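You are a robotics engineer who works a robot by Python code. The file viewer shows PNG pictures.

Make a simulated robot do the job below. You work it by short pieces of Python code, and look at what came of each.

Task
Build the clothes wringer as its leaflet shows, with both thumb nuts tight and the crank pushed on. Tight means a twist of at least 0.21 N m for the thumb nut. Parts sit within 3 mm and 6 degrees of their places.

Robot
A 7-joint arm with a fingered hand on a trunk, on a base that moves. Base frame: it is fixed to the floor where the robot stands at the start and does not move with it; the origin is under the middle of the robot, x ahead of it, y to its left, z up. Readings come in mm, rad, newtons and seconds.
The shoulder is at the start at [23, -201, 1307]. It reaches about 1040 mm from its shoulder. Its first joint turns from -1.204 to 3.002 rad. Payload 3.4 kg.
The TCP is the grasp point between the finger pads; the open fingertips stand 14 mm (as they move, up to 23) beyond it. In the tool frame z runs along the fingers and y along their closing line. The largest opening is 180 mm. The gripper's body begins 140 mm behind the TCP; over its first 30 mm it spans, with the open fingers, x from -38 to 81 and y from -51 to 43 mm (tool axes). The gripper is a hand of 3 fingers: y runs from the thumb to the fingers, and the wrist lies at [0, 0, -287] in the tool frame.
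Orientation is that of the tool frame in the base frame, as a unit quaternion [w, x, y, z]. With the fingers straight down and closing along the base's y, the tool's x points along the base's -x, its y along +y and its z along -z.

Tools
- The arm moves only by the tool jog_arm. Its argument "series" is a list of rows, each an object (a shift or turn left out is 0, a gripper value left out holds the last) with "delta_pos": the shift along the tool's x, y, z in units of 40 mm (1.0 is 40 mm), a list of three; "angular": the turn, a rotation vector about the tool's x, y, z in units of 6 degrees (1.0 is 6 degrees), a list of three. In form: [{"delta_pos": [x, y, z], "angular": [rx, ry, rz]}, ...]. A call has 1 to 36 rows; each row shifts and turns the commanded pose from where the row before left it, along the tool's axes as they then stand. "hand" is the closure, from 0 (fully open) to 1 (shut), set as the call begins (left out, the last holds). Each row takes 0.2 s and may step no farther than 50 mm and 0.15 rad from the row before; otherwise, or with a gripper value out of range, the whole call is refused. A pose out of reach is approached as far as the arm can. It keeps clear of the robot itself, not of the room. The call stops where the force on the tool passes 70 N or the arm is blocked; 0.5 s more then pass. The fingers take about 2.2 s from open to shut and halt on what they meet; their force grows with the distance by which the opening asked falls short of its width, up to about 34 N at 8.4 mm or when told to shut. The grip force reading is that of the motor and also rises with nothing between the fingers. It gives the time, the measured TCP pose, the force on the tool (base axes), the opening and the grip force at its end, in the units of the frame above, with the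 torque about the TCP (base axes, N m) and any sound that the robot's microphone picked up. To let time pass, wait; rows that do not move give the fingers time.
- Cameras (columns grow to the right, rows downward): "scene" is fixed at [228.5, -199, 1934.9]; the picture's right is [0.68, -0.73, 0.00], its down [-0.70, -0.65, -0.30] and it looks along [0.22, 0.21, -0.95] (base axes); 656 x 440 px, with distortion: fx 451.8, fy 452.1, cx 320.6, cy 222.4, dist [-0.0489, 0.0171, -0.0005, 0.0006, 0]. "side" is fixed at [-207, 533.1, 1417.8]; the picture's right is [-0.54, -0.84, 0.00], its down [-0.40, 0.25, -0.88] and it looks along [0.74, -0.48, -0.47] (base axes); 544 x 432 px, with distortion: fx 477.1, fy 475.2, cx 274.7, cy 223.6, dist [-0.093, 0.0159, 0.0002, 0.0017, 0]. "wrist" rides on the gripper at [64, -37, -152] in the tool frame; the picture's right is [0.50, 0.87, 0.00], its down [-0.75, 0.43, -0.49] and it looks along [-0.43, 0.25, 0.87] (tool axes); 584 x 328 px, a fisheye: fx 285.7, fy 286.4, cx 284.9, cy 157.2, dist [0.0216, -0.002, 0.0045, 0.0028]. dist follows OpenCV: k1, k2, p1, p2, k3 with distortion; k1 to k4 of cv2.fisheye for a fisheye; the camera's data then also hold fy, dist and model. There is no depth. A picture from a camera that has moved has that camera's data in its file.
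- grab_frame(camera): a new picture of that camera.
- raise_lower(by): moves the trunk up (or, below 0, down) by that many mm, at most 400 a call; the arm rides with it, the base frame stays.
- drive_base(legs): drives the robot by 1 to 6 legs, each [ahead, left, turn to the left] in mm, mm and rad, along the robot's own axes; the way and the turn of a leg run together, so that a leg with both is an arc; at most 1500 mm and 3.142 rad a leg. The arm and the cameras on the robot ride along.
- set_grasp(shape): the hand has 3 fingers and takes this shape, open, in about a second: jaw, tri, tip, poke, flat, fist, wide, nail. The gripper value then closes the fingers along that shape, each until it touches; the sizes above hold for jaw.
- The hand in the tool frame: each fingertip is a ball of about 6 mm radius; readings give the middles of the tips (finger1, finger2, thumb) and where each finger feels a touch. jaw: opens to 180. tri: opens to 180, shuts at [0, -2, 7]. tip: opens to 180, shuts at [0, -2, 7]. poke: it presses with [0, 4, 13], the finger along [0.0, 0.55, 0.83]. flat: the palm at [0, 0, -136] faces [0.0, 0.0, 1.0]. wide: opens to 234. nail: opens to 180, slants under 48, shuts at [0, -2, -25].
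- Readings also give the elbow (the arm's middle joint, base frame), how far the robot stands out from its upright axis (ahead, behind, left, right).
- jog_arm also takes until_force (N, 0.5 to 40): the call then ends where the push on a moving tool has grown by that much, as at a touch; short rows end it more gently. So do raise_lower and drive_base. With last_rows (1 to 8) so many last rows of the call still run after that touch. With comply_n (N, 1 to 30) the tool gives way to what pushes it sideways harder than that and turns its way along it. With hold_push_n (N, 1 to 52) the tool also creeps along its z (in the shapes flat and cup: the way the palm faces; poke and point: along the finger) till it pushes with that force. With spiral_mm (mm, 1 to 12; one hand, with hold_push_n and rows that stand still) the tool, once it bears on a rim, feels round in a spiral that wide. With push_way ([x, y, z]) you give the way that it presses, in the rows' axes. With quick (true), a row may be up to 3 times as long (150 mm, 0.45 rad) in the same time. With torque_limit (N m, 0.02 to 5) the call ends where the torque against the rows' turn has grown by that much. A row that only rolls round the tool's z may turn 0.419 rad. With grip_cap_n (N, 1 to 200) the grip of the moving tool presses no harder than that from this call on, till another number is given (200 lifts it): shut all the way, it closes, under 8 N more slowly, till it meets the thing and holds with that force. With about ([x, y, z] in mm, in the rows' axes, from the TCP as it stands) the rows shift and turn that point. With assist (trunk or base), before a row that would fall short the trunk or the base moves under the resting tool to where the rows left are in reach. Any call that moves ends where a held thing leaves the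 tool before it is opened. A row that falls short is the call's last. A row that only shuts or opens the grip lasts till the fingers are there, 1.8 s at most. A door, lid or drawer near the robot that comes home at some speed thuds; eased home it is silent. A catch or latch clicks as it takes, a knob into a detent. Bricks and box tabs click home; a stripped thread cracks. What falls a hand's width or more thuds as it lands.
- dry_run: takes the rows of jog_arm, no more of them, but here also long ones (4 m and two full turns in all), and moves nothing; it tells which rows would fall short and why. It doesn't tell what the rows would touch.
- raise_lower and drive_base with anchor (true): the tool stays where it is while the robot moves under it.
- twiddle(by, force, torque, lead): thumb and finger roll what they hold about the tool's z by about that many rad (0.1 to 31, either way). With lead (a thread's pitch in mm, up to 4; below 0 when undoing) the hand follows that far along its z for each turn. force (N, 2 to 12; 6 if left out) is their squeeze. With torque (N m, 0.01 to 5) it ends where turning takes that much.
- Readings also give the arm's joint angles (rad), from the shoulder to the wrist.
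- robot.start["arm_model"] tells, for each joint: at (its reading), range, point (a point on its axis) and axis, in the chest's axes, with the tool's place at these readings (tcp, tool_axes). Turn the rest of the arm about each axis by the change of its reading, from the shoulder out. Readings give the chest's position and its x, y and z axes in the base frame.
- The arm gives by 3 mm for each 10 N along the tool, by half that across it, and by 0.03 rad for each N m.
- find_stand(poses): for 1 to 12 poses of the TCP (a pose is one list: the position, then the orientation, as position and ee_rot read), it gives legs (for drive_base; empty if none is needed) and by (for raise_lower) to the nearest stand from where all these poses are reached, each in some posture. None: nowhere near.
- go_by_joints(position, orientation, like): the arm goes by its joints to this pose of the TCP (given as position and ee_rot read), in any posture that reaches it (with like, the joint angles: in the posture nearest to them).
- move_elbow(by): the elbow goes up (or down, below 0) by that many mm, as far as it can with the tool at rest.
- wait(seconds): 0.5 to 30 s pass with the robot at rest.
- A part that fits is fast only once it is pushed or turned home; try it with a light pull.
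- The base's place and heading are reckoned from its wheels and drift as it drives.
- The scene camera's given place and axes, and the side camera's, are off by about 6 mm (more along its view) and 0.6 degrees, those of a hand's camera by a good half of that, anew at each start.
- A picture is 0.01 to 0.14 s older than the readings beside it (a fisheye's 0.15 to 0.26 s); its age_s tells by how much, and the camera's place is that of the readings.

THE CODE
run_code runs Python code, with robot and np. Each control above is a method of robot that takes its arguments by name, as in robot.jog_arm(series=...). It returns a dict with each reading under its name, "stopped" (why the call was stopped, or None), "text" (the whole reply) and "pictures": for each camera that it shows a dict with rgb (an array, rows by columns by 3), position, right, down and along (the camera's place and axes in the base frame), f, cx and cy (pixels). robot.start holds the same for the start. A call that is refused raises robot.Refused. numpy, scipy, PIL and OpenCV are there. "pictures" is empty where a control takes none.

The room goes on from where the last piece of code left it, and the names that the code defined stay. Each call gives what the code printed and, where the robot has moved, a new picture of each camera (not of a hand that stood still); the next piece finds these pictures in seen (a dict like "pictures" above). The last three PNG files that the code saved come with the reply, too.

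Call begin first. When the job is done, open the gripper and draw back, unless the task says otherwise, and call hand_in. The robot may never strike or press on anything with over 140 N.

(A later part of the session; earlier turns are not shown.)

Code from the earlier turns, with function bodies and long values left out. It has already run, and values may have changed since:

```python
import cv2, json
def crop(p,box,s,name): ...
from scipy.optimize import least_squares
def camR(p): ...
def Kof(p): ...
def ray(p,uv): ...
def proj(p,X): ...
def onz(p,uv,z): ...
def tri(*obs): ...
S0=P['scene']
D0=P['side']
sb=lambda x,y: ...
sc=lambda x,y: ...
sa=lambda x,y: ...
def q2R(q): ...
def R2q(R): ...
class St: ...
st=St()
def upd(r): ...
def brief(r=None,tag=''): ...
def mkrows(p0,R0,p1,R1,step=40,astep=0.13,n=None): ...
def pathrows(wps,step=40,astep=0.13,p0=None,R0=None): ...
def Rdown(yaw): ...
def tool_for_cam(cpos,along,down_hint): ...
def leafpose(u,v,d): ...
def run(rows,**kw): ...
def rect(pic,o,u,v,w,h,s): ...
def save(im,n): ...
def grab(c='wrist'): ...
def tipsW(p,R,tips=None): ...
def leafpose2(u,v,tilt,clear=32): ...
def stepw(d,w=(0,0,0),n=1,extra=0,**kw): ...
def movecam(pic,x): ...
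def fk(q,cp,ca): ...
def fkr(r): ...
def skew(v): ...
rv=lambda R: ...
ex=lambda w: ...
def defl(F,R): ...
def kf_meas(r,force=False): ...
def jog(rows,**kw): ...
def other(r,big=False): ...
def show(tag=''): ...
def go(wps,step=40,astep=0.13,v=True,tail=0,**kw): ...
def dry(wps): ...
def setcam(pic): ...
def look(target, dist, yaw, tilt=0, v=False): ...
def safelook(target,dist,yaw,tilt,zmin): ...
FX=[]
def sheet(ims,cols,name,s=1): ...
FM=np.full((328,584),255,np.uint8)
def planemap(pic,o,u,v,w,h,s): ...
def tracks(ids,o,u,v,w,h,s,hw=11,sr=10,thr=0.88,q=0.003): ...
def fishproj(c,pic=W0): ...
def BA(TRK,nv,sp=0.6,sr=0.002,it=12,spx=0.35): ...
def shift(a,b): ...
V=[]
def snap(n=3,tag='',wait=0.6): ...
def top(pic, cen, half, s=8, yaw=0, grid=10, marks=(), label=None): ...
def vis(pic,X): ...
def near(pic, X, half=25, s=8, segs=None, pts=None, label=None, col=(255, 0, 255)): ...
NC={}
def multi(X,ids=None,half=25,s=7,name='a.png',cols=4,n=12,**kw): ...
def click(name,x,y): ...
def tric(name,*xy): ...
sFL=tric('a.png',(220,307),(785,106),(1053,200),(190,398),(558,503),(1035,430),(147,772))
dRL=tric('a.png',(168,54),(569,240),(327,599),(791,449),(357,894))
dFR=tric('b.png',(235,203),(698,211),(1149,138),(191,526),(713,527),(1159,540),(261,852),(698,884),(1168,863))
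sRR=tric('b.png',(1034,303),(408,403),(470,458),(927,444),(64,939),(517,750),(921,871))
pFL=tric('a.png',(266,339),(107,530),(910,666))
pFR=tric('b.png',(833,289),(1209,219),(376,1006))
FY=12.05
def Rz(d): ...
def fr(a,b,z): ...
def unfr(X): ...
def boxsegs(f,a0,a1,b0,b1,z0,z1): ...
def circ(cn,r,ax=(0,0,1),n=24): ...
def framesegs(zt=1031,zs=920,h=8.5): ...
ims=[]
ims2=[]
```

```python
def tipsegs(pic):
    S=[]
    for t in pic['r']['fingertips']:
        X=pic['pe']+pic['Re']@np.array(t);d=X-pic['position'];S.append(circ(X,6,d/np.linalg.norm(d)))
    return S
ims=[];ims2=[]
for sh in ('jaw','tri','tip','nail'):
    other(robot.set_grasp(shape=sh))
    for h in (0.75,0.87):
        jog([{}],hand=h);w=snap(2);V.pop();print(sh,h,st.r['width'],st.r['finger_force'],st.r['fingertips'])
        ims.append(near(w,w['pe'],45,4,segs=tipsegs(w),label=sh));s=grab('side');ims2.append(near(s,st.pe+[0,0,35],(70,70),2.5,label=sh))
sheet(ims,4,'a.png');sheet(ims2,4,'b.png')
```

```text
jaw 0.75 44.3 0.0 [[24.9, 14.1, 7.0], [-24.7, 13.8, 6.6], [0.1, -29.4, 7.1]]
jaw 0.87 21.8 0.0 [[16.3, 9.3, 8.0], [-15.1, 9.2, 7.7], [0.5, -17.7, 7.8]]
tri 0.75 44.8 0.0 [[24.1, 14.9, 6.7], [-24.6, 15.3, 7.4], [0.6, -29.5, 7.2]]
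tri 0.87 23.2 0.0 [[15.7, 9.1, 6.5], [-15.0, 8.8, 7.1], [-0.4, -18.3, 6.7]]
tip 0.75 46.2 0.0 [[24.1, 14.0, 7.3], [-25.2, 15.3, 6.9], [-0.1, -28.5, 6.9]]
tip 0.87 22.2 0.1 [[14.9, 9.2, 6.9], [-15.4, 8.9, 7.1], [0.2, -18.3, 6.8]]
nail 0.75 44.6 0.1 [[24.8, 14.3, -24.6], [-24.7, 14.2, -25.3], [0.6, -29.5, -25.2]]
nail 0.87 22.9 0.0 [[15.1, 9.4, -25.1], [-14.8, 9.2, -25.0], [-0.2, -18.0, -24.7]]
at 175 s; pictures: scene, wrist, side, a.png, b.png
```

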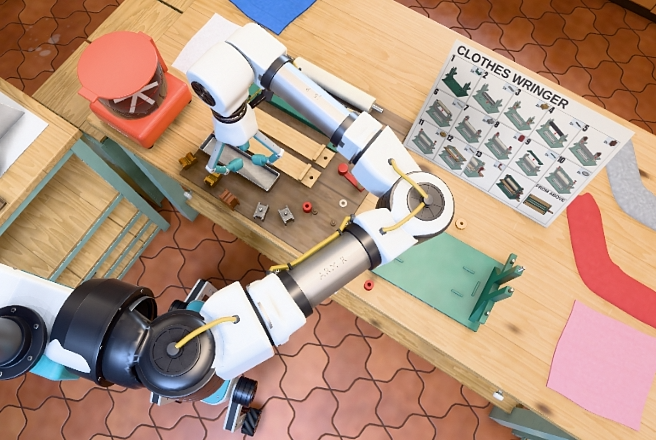

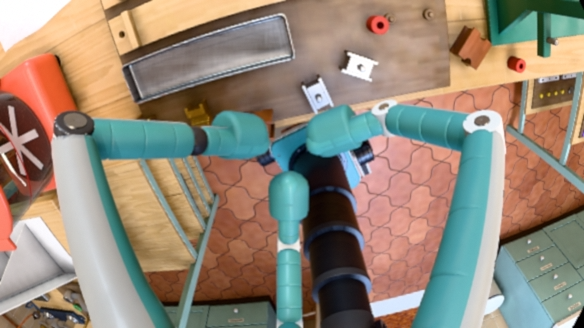

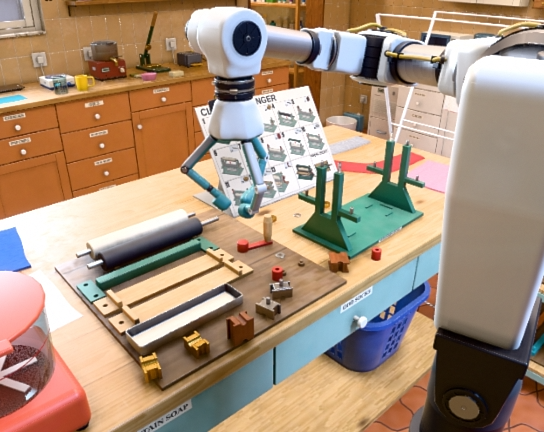

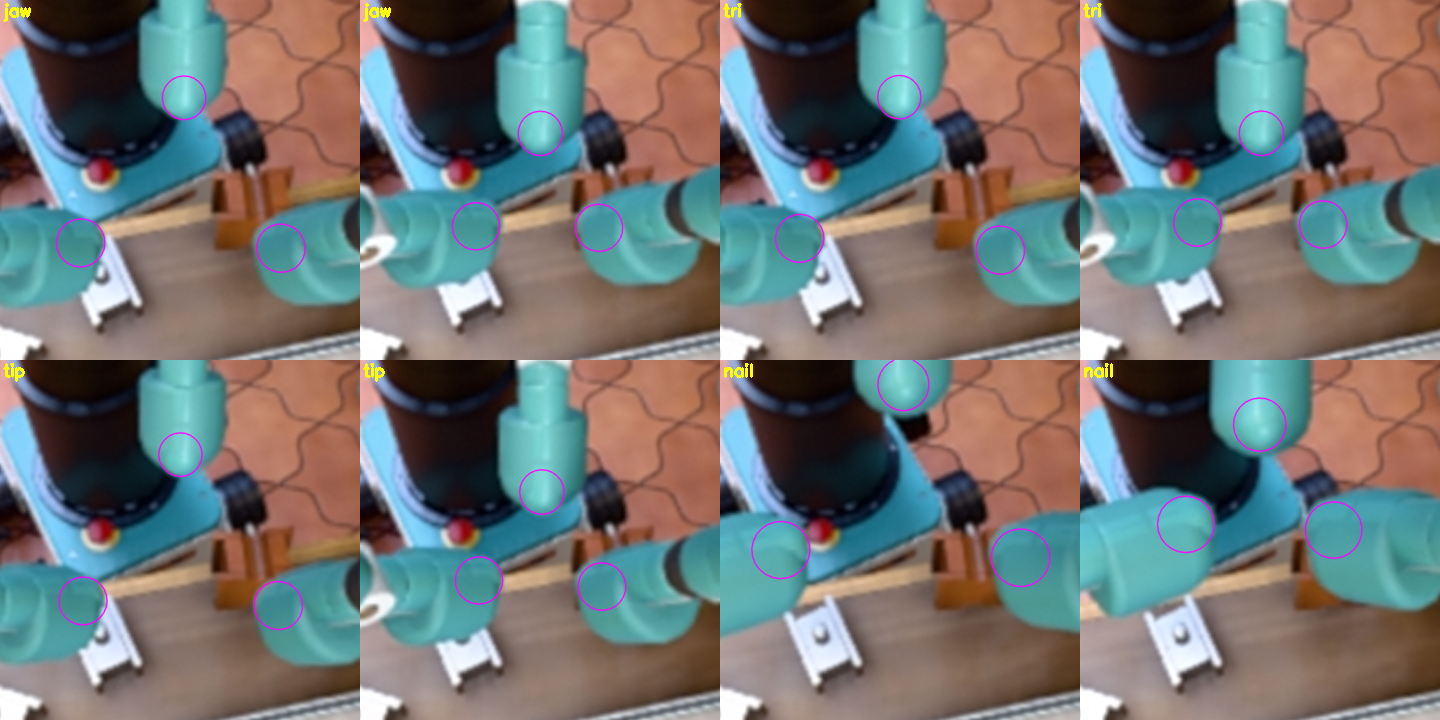

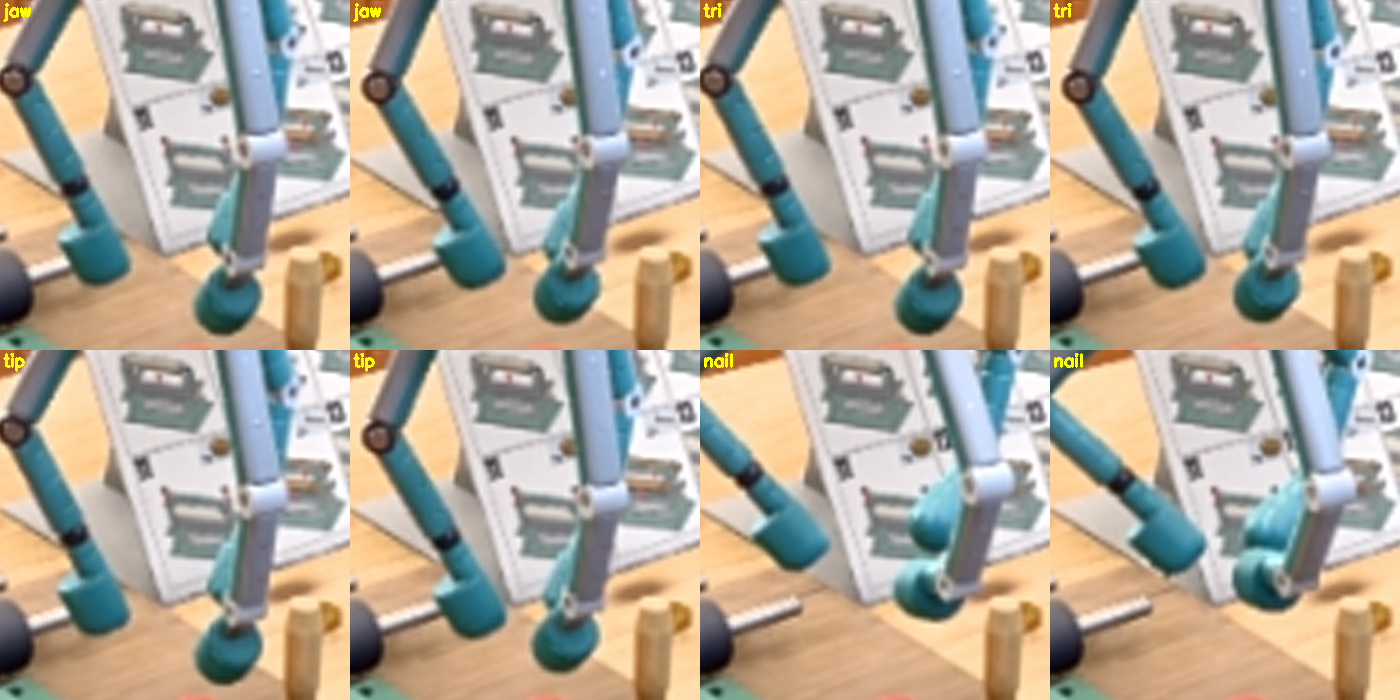

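```python
def mosaic(ids,x0,x1,y0,y1,z,s=1.5):
    o=np.array([x1,y1,z],float);u=np.array([0,-1.,0]);v=np.array([-1.,0,0])
    a,b=np.meshgrid(np.arange(int((y1-y0)*s))/s,np.arange(int((x1-x0)*s))/s);X=o+a[...,None]*u+b[...,None]*v
    best=np.zeros(a.shape);out=np.zeros(a.shape+(3,),np.uint8)
    for i in ids:
        p=V[i];m=proj(p,X).astype(np.float32);d=X-p['position'];L=np.linalg.norm(d,axis=2)
        sc_=(-d[...,2]/L)**6/L*(cv2.remap(FM,m[...,0],m[...,1],cv2.INTER_NEAREST)>0)
        im=cv2.remap(p['rgb'],m[...,0],m[...,1],cv2.INTER_CUBIC);k=sc_>best;out[k]=im[k];best[k]=sc_[k]
    for x in range(int(np.ceil(x0/50))*50,x1,50):
        cv2.putText(out,str(x),(2,int((x1-x)*s)+4),0,.45,(0,0,255),1)
        for y in range(int(np.ceil(y0/50))*50,y1,50): cv2.drawMarker(out,(int((y1-y)*s),int((x1-x)*s)),(0,0,255),cv2.MARKER_CROSS,6,1)
    for y in range(int(np.ceil(y0/50))*50,y1,50): cv2.putText(out,str(y),(int((y1-y)*s)-14,12),0,.45,(0,0,255),1)
    return out
save(mosaic(range(22),290,900,-560,560,850,1.5),'a.png')
```

```text
at 175 s; pictures: a.png
```

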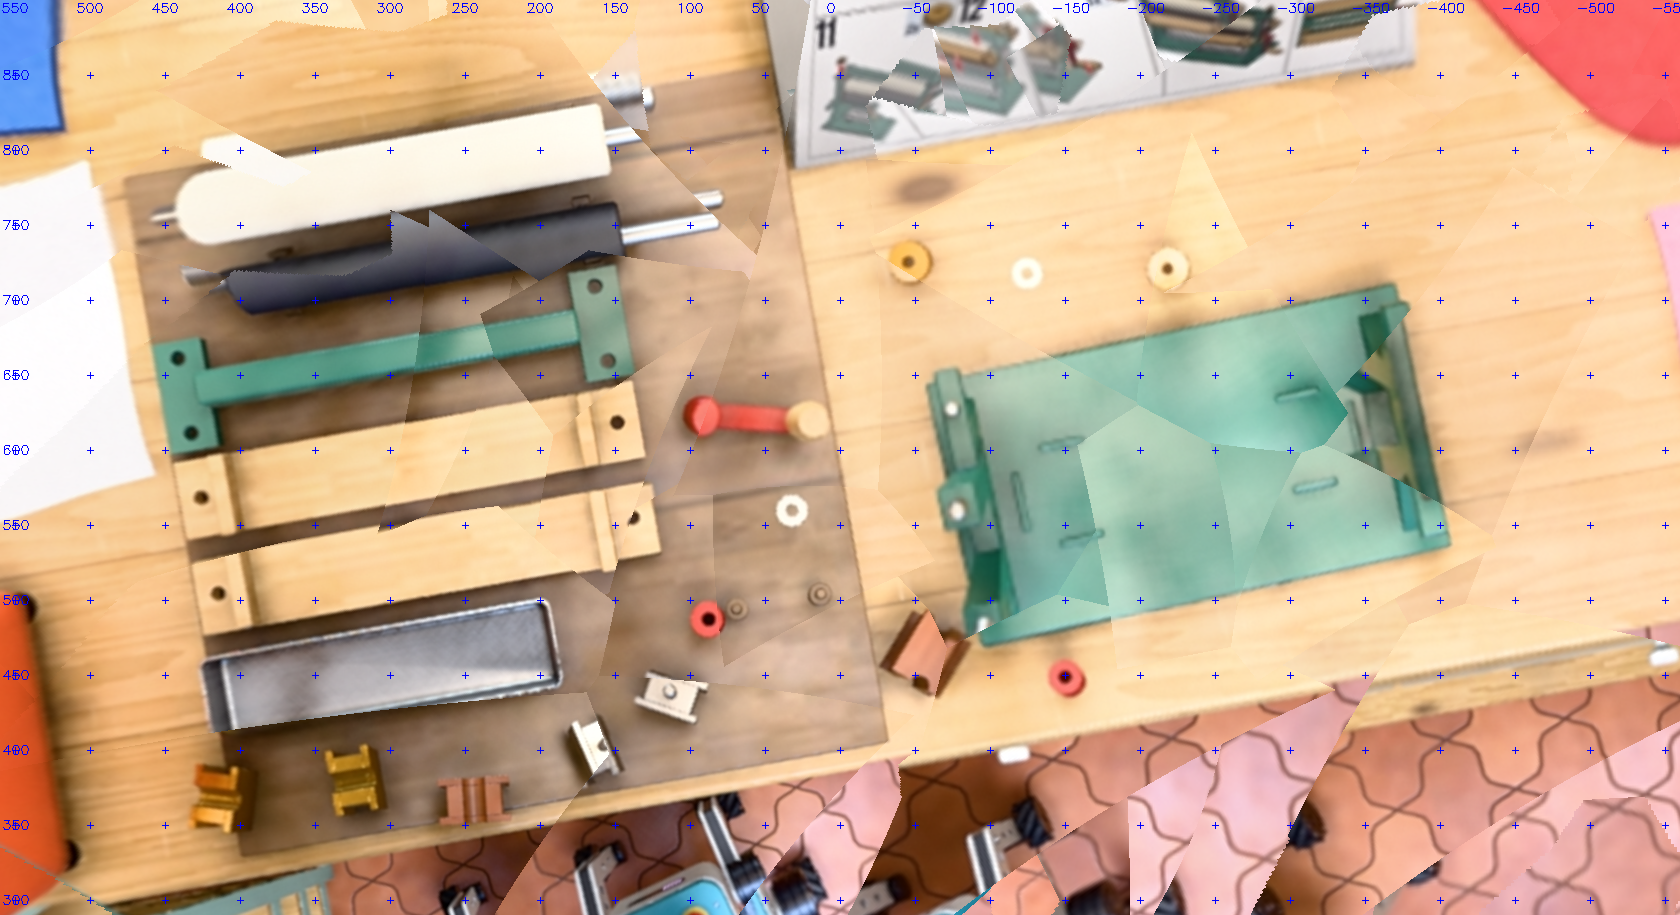

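```python
def touch(d,f=3,step=2.0,v=True,**kw):
    d=np.array(d,float);n=int(np.ceil(np.linalg.norm(d)/step));n=min(n,36)
    r=jog(mkrows(st.pe,st.Re,st.pe+d,st.Re,n=n),until_force=f,**kw)
    if v: show('touch')
    return r
def rel(d,step=40,**kw): return go([(st.pe+np.array(d,float),None)],step=step,**kw)
def rest(t=0.6,v=True):
    r=upd(robot.wait(seconds=t));kf_meas(r)
    if v: show('rest')
    return r
go([([445,35,980],Rdown(100)),([445,35,850],None)],tail=1)
r=touch([0,0,-30],3,1.5);print(r['text']);rest()
w=snap(2);V.pop();a=near(w,w['pe']+[0,0,25],45,5,segs=tipsegs(w));s=near(grab('side'),[445,35,870],50,4.5)
rel([0,0,60]);other(robot.set_grasp(shape='jaw')) if False else None
sheet([a,s],2,'a.png')
```

```text
t 178.2 est [446.   34.4 850.3] read [446.5, 34.1, 850.5] F [0.1, 0.2, 0.1] T [0.01, 0.02, 0.01] w 22.9 ff 0.0 
   !! position jump [-1.4  1.5 10.2]
touch t 182.0 est [444.6  35.9 830.5] read [444.6, 35.9, 830.5] F [-0.3, 0.3, 0.5] T [0.02, 0.0, 0.01] w 23.3 ff 0.1 STOP:stopped in row 16: the force on the tool changed by as much as was asked; the commanded pose now lies on the row's line, as far along as the tool got
    > touch: [-, -, [0.7, -16.9, -18.4]]
clock: 182.0
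position: [444.6, 35.9, 830.5]
ee_rot: [-0.001, 0.766, -0.643, -0.002]
contact_force: [-0.3, 0.3, 0.5]
wrist_torque: [0.02, 0.0, 0.01]
width: 23.3
finger_force: 0.1
shape: nail
fingertips: [[15.1, 9.4, -25.1], [-14.8, 9.2, -25.0], [-0.2, -18.0, -24.7]]
touch: [-, -, [0.7, -16.9, -18.4]]
joint angles: [1.059, 1.18, -1.482, 2.047, -1.937, 1.314, 1.176]
elbow: [402.5, -300.4, 1220.2]
joints allow a turn about the tool's z of: [1.92, -4.189]
trunk travel left (down, up): [-414.0, 129.0]
robot x, y, heading: [6.9, 116.4, 0.443]
stands out: [467.0, 286.0, 269.0, 625.0]
chest position: [14.7, 110.6, 1306.3]
chest axes: [[0.903, 0.4295, -0.0131], [-0.4295, 0.9031, 0.005], [0.014, 0.0011, 0.9999]]
stopped in row 16: the force on the tool changed by as much as was asked; the commanded pose now lies on the row's line, as far along as the tool got
rest t 182.6 est [444.6  35.9 830.5] read [444.5, 35.8, 830.7] F [-0.1, 0.8, 1.5] T [-0.01, -0.02, 0.02] w 23.0 ff 0.1 
    > touch: [-, -, [0.5, -17.2, -17.6]]
 t 184.2 est [445.3  36.1 891. ] read [445.9, 36.2, 891.4] F [0.1, -0.4, 0.1] T [0.03, -0.01, 0.02] w 22.1 ff 0.0
at 184 s; pictures: scene, wrist, side, a.png
```

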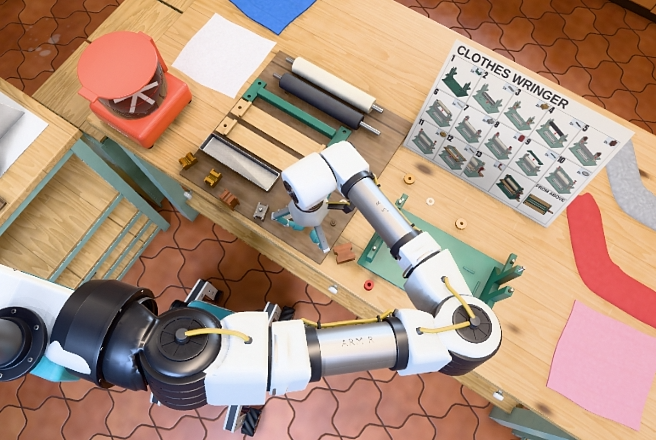

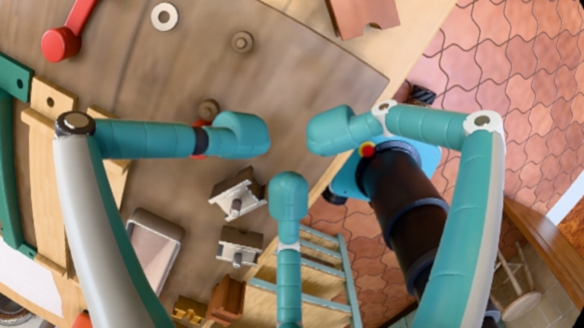

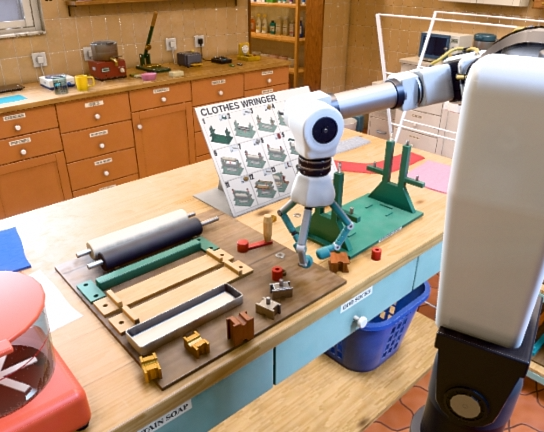

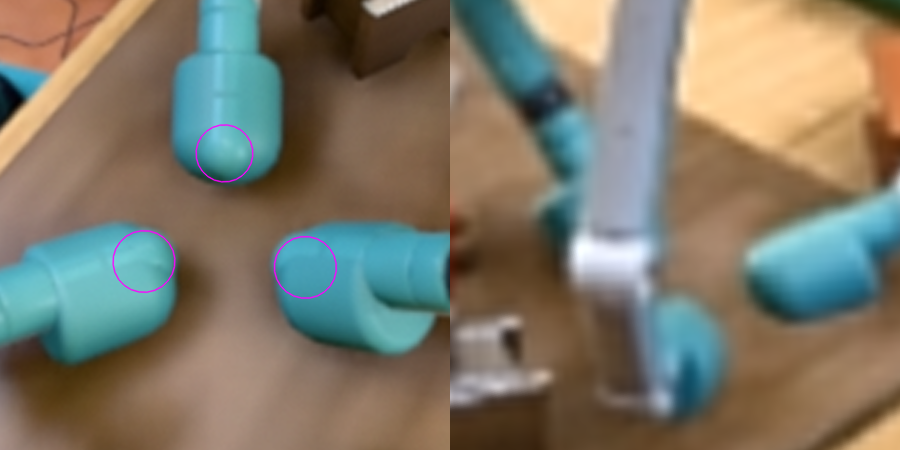

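```python
def pose(c,yaw): 
    c=np.array(c,float);R=Rz(yaw);return lambda a,b,z:c+R@np.array([a,b,z],float)
def topo(pic,cen,half,s,yaw,segs=(),label=None,grid=0,col=(255,0,255)):
    im=top(pic,cen,half,s,yaw,grid,label=label);cen=np.array(cen,float);hw,hh=(half,half) if np.isscalar(half) else half
    u=Rz(yaw)@[0,-1,0];v=Rz(yaw)@[-1,0,0]
    for sg in segs:
        Y=np.array(sg,float)-pic['position'];Y=pic['position']+Y*((cen[2]-pic['position'][2])/Y[:,2])[:,None]-cen
        cv2.polylines(im,[(np.c_[(Y@u+hw)*s,(Y@v+hh)*s]*16).round().astype(np.int32)],False,col,1,cv2.LINE_AA,4)
    return im
go([([445,120,960],None)])
other(robot.set_grasp(shape='jaw'))
f=pose([455.5,302,0],10)
sheet([topo(V[i],f(0,0,872),(125,40),5.5,10,boxsegs(f,-27.2,27.2,-109.2,109.2,872,872),label=i) for i in (2,6,5)],1,'a.png')
print(multi([406,-31,848],half=20,s=8,name='b.png',cols=4,n=8))
```

```text
t 185.4 est [446.  119.2 959.9] read [447.2, 118.1, 959.5] F [-0.2, -0.4, 0.0] T [0.01, -0.01, -0.02] w 22.1 ff 0.0 
[7, 19, 8, 5, 10, 9, 21, 18]
at 186 s; pictures: scene, wrist, side, a.png, b.png
```

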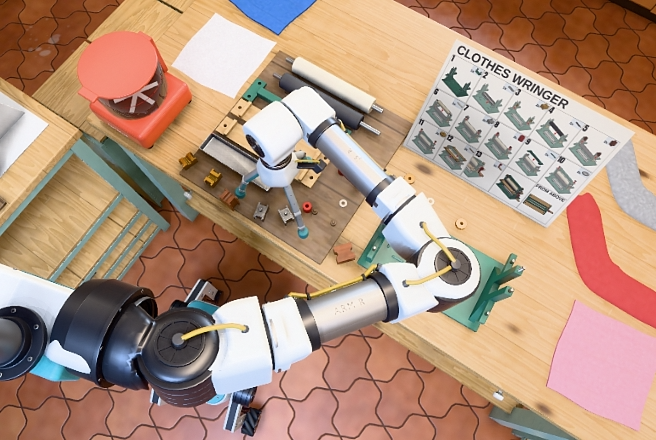

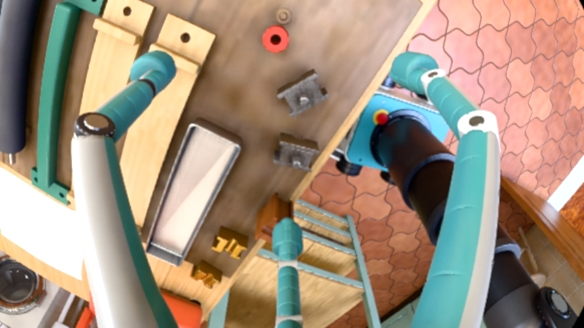

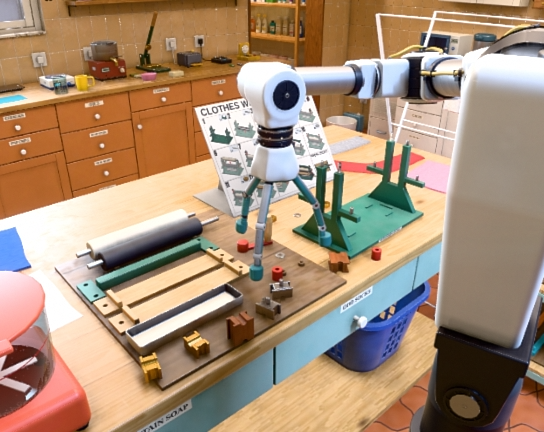

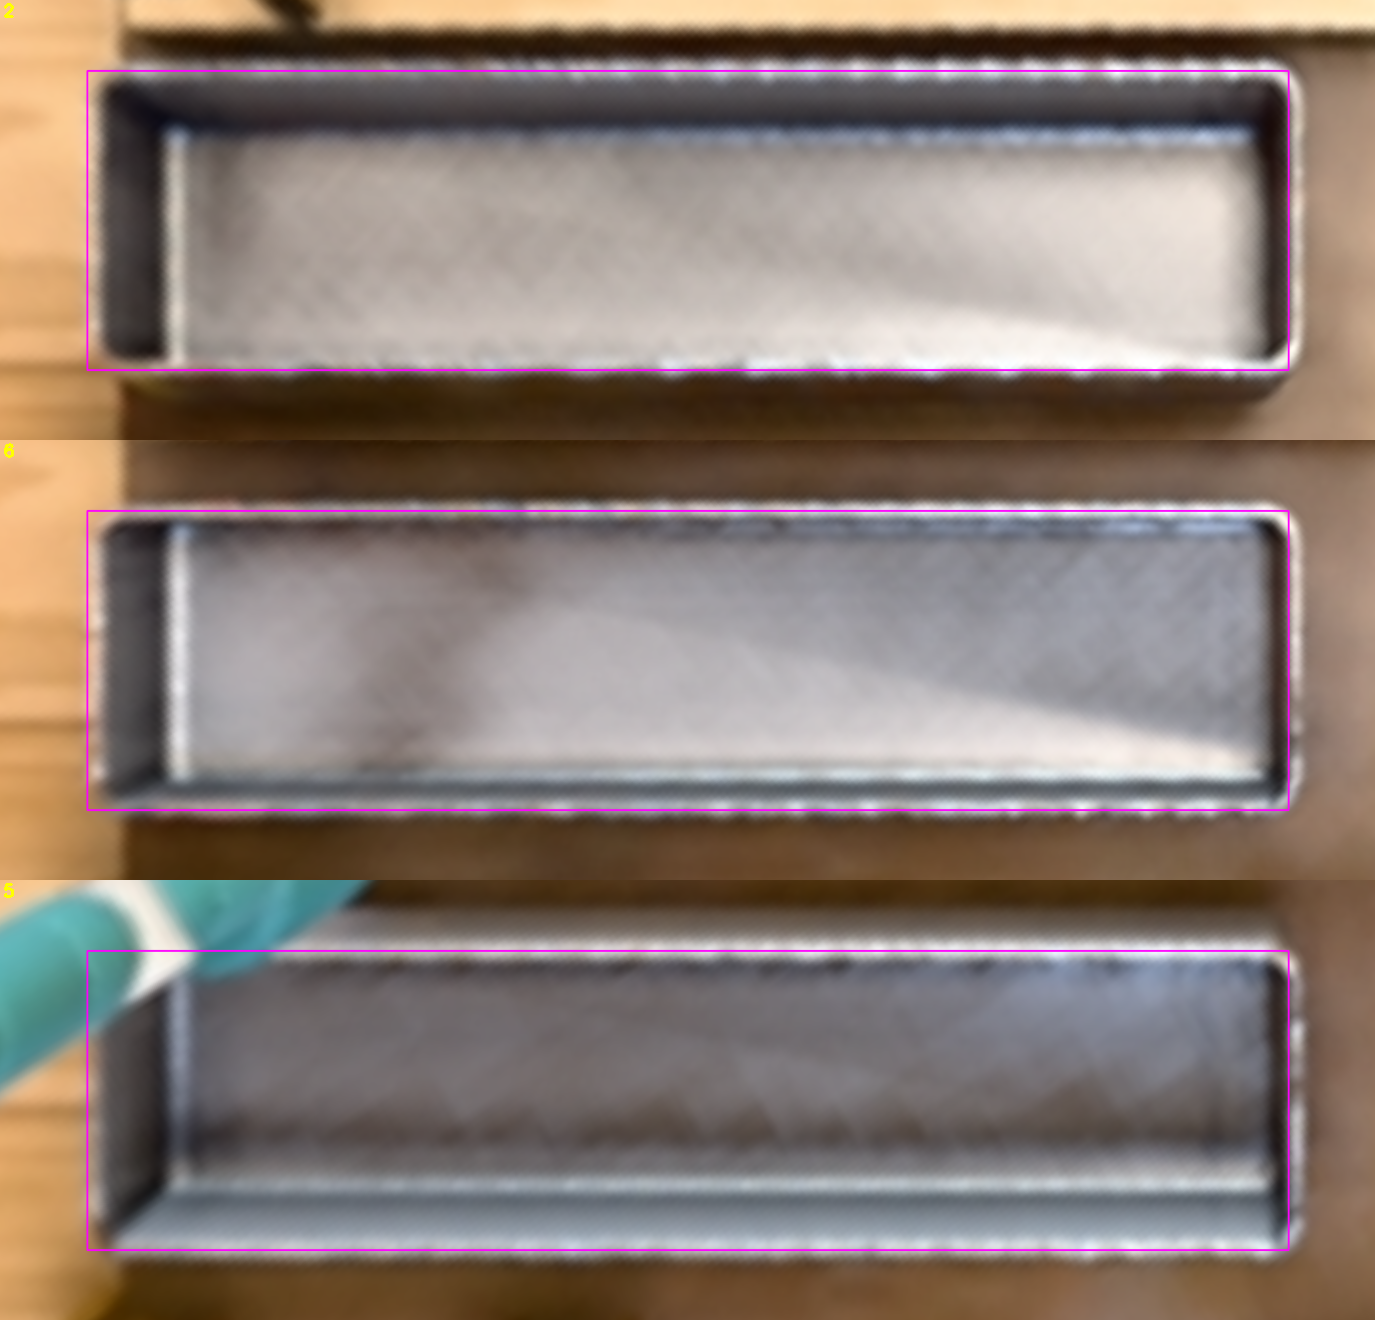

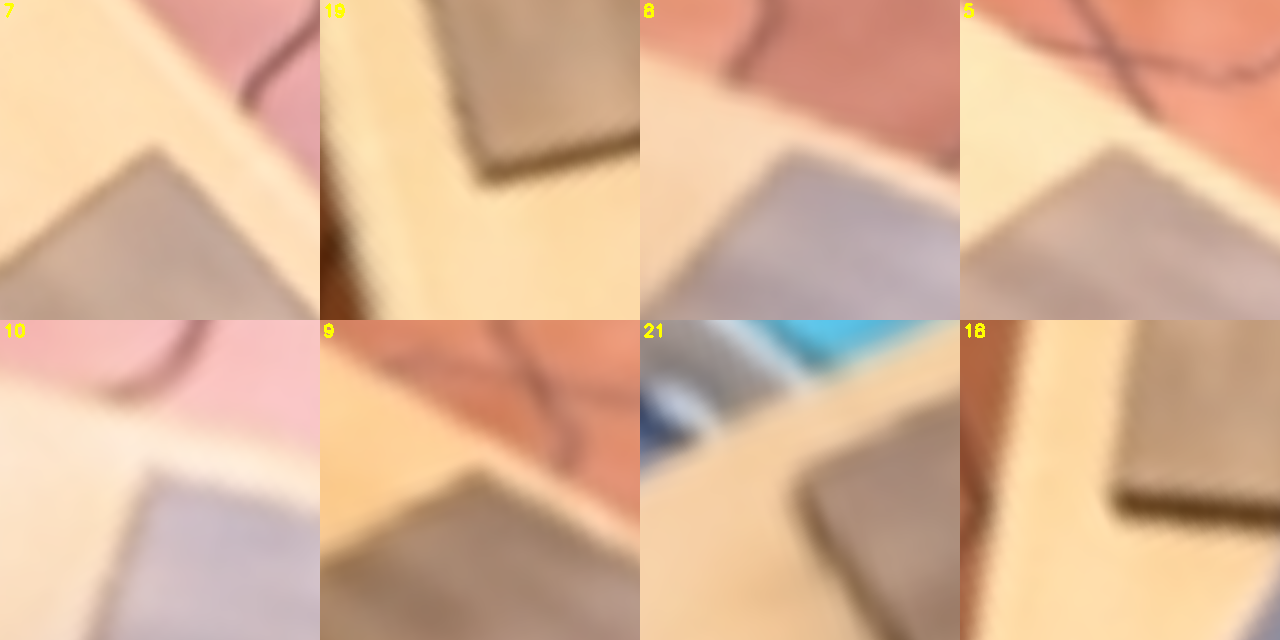

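```python
def hr(r): return float(np.clip(1-(r-6)/90,0,1))
def tips():
    r=st.r;print('   tips',r['fingertips'],'touch',r.get('touch'),'w',r['width'],'ff',r['finger_force'])
R=Rdown(100);tc=np.array([455.8,300.4,0]);p=tc+11.3*R[:,1]+[0,0,871.5]
print(dry([(p+[0,0,70],R),(p,R)]))
go([(p+[0,0,70],R)],hand=hr(58));rest()
go([(p+[0,0,20],R)],step=15);go([(p,R)],step=5,until_force=4);tips()
w=snap(2);save(near(w,p,(130,75),4.5,segs=tipsegs(w)),'a.png')
```

```text
every row is in reach
fingertips at the last pose, as now bent (base frame): [[410.0, 208.0, 863.0], [381.0, 371.0, 863.0], [536.0, 315.0, 864.0]]
 t 187.9 est [444.1 298.  940.5] read [443.3, 297.1, 939.5] F [0.3, 0.3, -0.3] T [0.01, -0.03, 0.03] w 103.0 ff 0.0 
rest t 188.5 est [444.9 297.8 940.2] read [446.5, 296.9, 939.6] F [0.0, -0.1, -0.7] T [0.01, 0.04, 0.02] w 104.0 ff 0.1 
 t 189.9 est [443.8 298.5 892. ] read [441.5, 298.8, 893.4] F [0.1, 0.1, -0.2] T [0.0, -0.02, 0.01] w 104.0 ff 0.0 
 t 191.2 est [443.6 298.4 885.1] read [443.1, 298.4, 885.1] F [0.0, 0.0, 1.5] T [-0.04, 0.0, 0.01] w 104.7 ff 0.1 STOP:stopped in row 4: the force on the tool changed by as much as was asked; the commanded pose now lies on the row's line, as far along as the tool got
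    > touch: [[54.6, 26.9, 15.0], [-54.6, 28.2, 14.5], -]
   tips [[50.4, 28.4, 7.3], [-50.6, 29.2, 6.7], [0.1, -58.5, 7.0]] touch [[54.6, 26.9, 15.0], [-54.6, 28.2, 14.5], None] w 104.7 ff 0.1
at 192 s; pictures: scene, wrist, side, a.png
```

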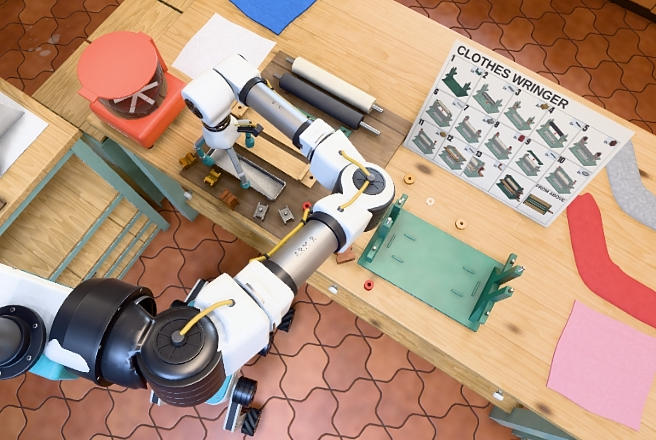

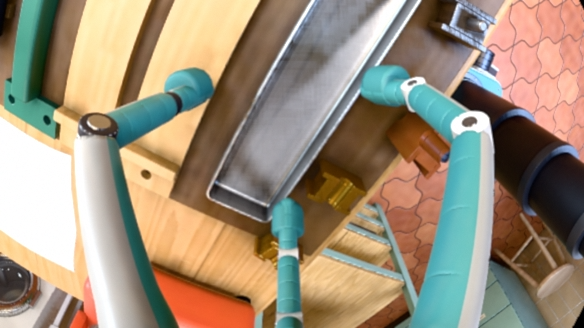

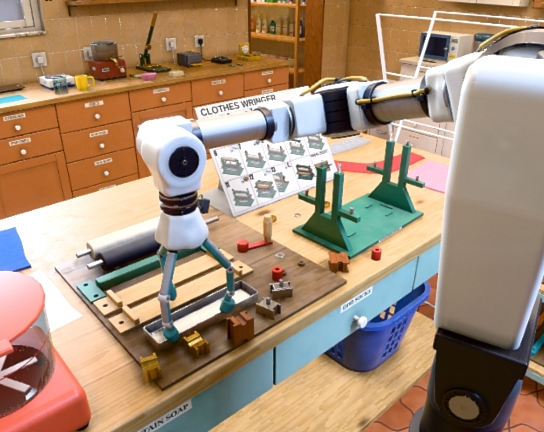

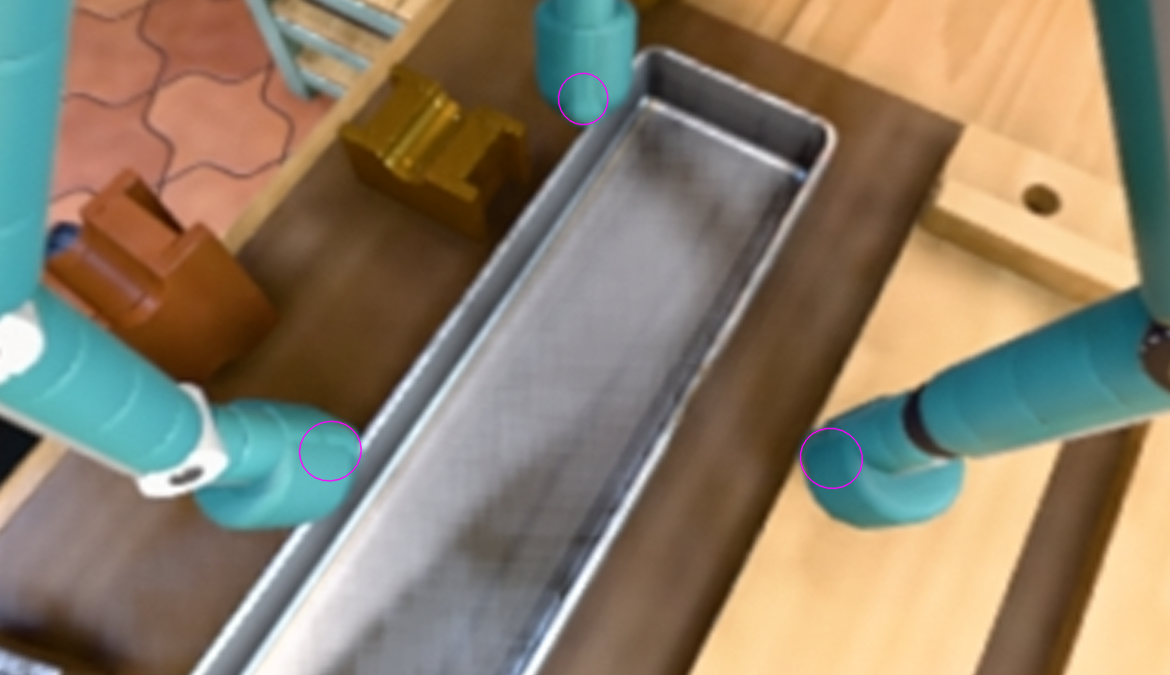

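```python
f=pose([455.8,300.4,0],10)
ims=[topo(V[-1],f(0,0,872),(130,75),4.5,10,boxsegs(f,-27.2,27.2,-109.2,109.2,872,872)+tipsegs(V[-1]),label='now',grid=10),topo(V[6],f(0,0,872),(130,75),4.5,10,boxsegs(f,-27.2,27.2,-109.2,109.2,872,872),label=6,grid=10)]
sheet(ims,1,'a.png')
sheet([near(D0,f(0,0,860),(170,110),3),near(seen['side'],f(0,0,860),(170,110),3)],1,'b.png')
print(st.Re,st.R,V[-1]['position'],V[-1]['rawpos'])
```

```text
[[ 0.174 -0.985 -0.001]
 [-0.985 -0.174 -0.001]
 [ 0.001  0.001 -1.   ]] [[ 0.173 -0.985 -0.001]
 [-0.985 -0.173 -0.002]
 [ 0.001  0.002 -1.   ]] [ 492.798  242.339 1043.763] [ 491.3  242.5 1036.9]
at 192 s; pictures: a.png, b.png
```

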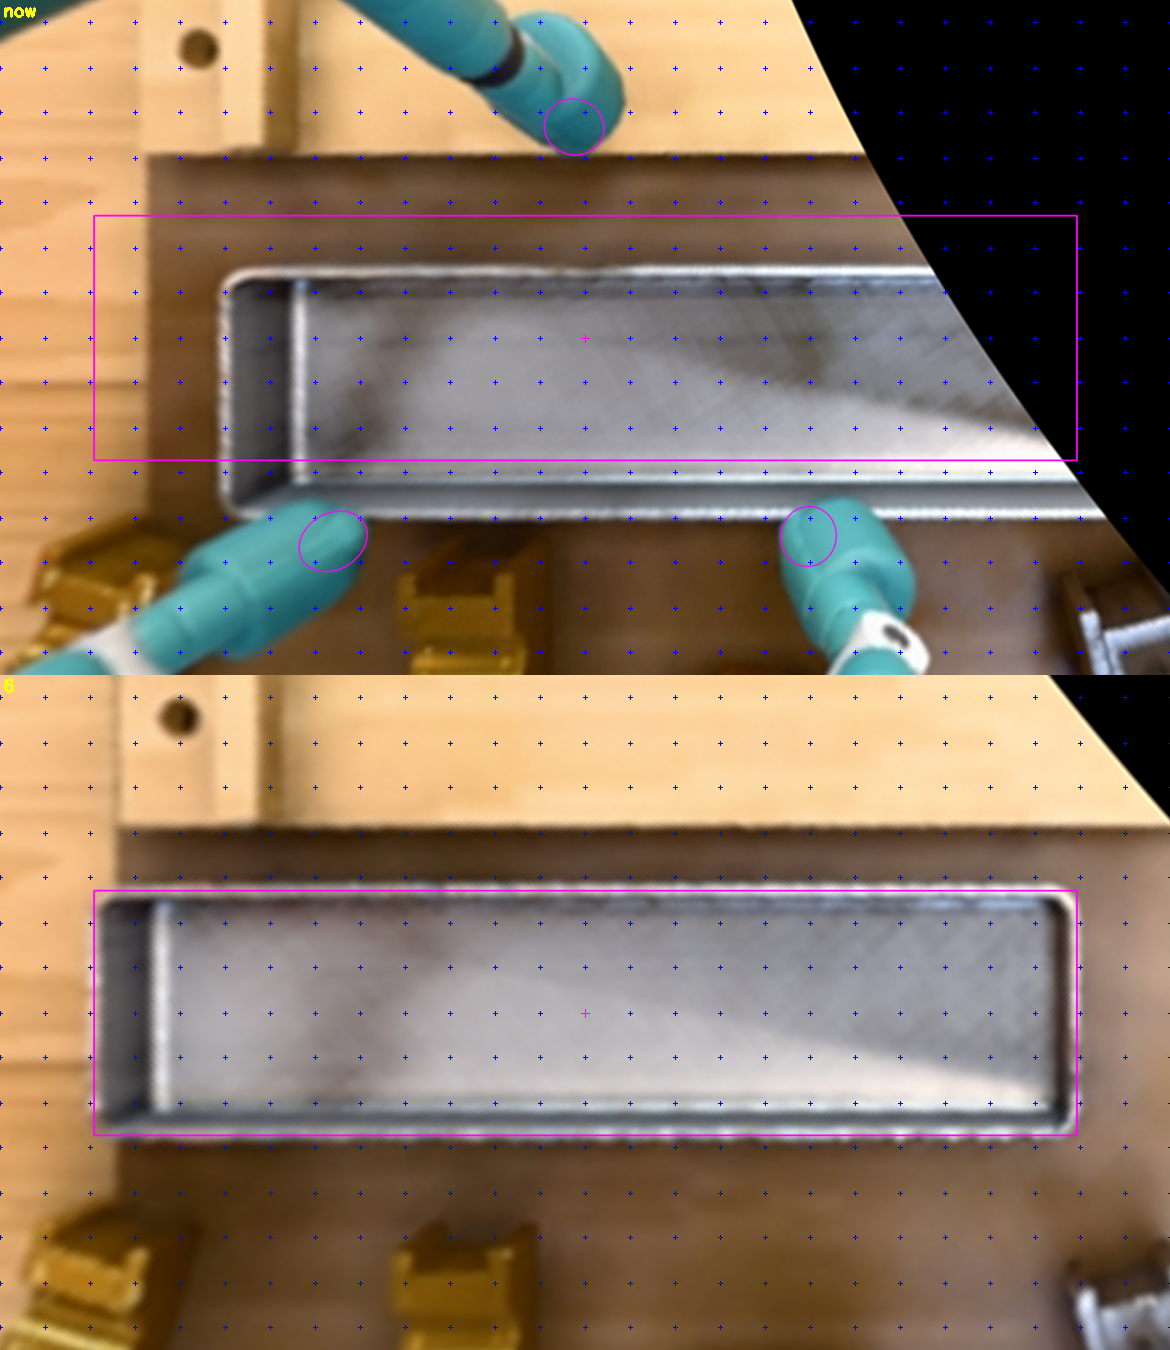

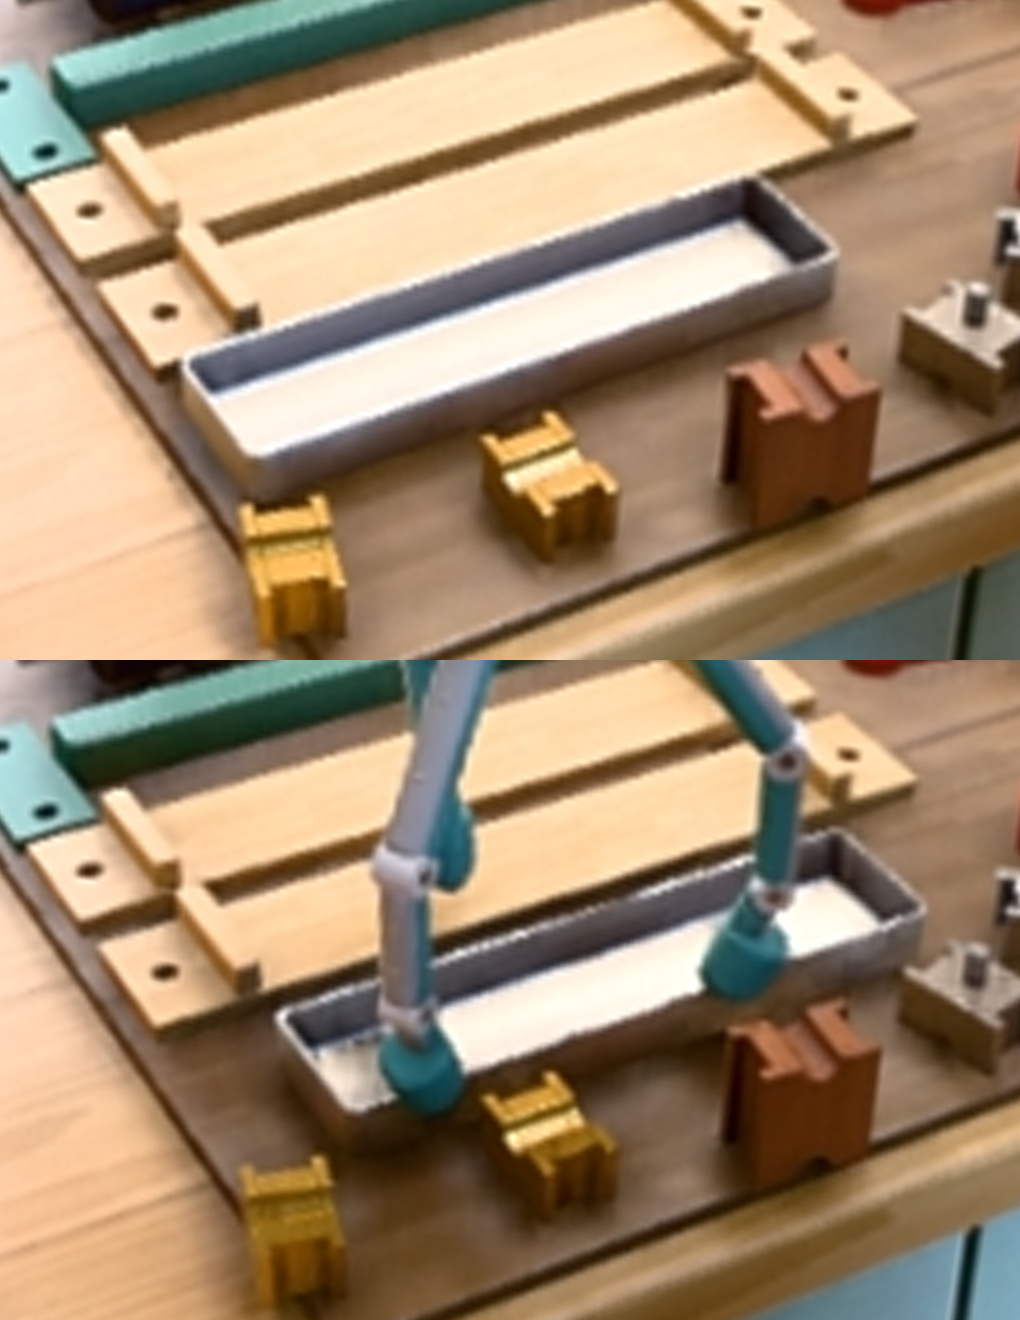

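```python
rel([0,0,25],step=10)
# calibrate the fixed cameras on well-known points
def fitcam(pic,Xs,uvs):
    Xs=np.array(Xs,float);uvs=np.array(uvs,float)
    f=least_squares(lambda x:np.r_[(proj(movecam(pic,x),Xs)-uvs).ravel()/0.4,x[:3]/8,x[3:]/0.015],np.zeros(6),x_scale=[1,1,1,.002,.002,.002],loss='soft_l1')
    print(f.x,(proj(movecam(pic,f.x),Xs)-uvs).round(1).tolist());return f.x
mt=lambda x,y,z:None
known={'sFL':sFL,'dRL':dRL,'dFR':dFR,'sRR':sRR,'pFL':pFL,'pFR':pFR,'matc':np.array([405.7,-31,849.3])}
ims=[];NC['a.png']=[]
for k,X in known.items():
    ims.append(near(D0,X,25,4,label=k,pts=[X]));NC['a.png'].append(near.last)
ims.append(ims[0]*0);NC['a.png'].append(None)
for k,X in known.items():
    ims.append(near(S0,X,25,4,label=k,pts=[X]));NC['a.png'].append(near.last)
NC['a.pngg']=(4,200,200);sheet(ims,4,'a.png')
ims=[]
for k in (2,3,6,7):
    s,d,p,R=FX[k]
    ims.append(near(d,p+[0,0,30],(130,80),2.6))
sheet(ims,2,'b.png')
```

```text
t 193.0 est [443.2 298.5 910.4] read [442.5, 298.6, 910.6] F [0.6, 0.3, -0.5] T [0.03, -0.02, -0.01] w 105.0 ff 0.1
at 193 s; pictures: scene, wrist, side, a.png, b.png
```

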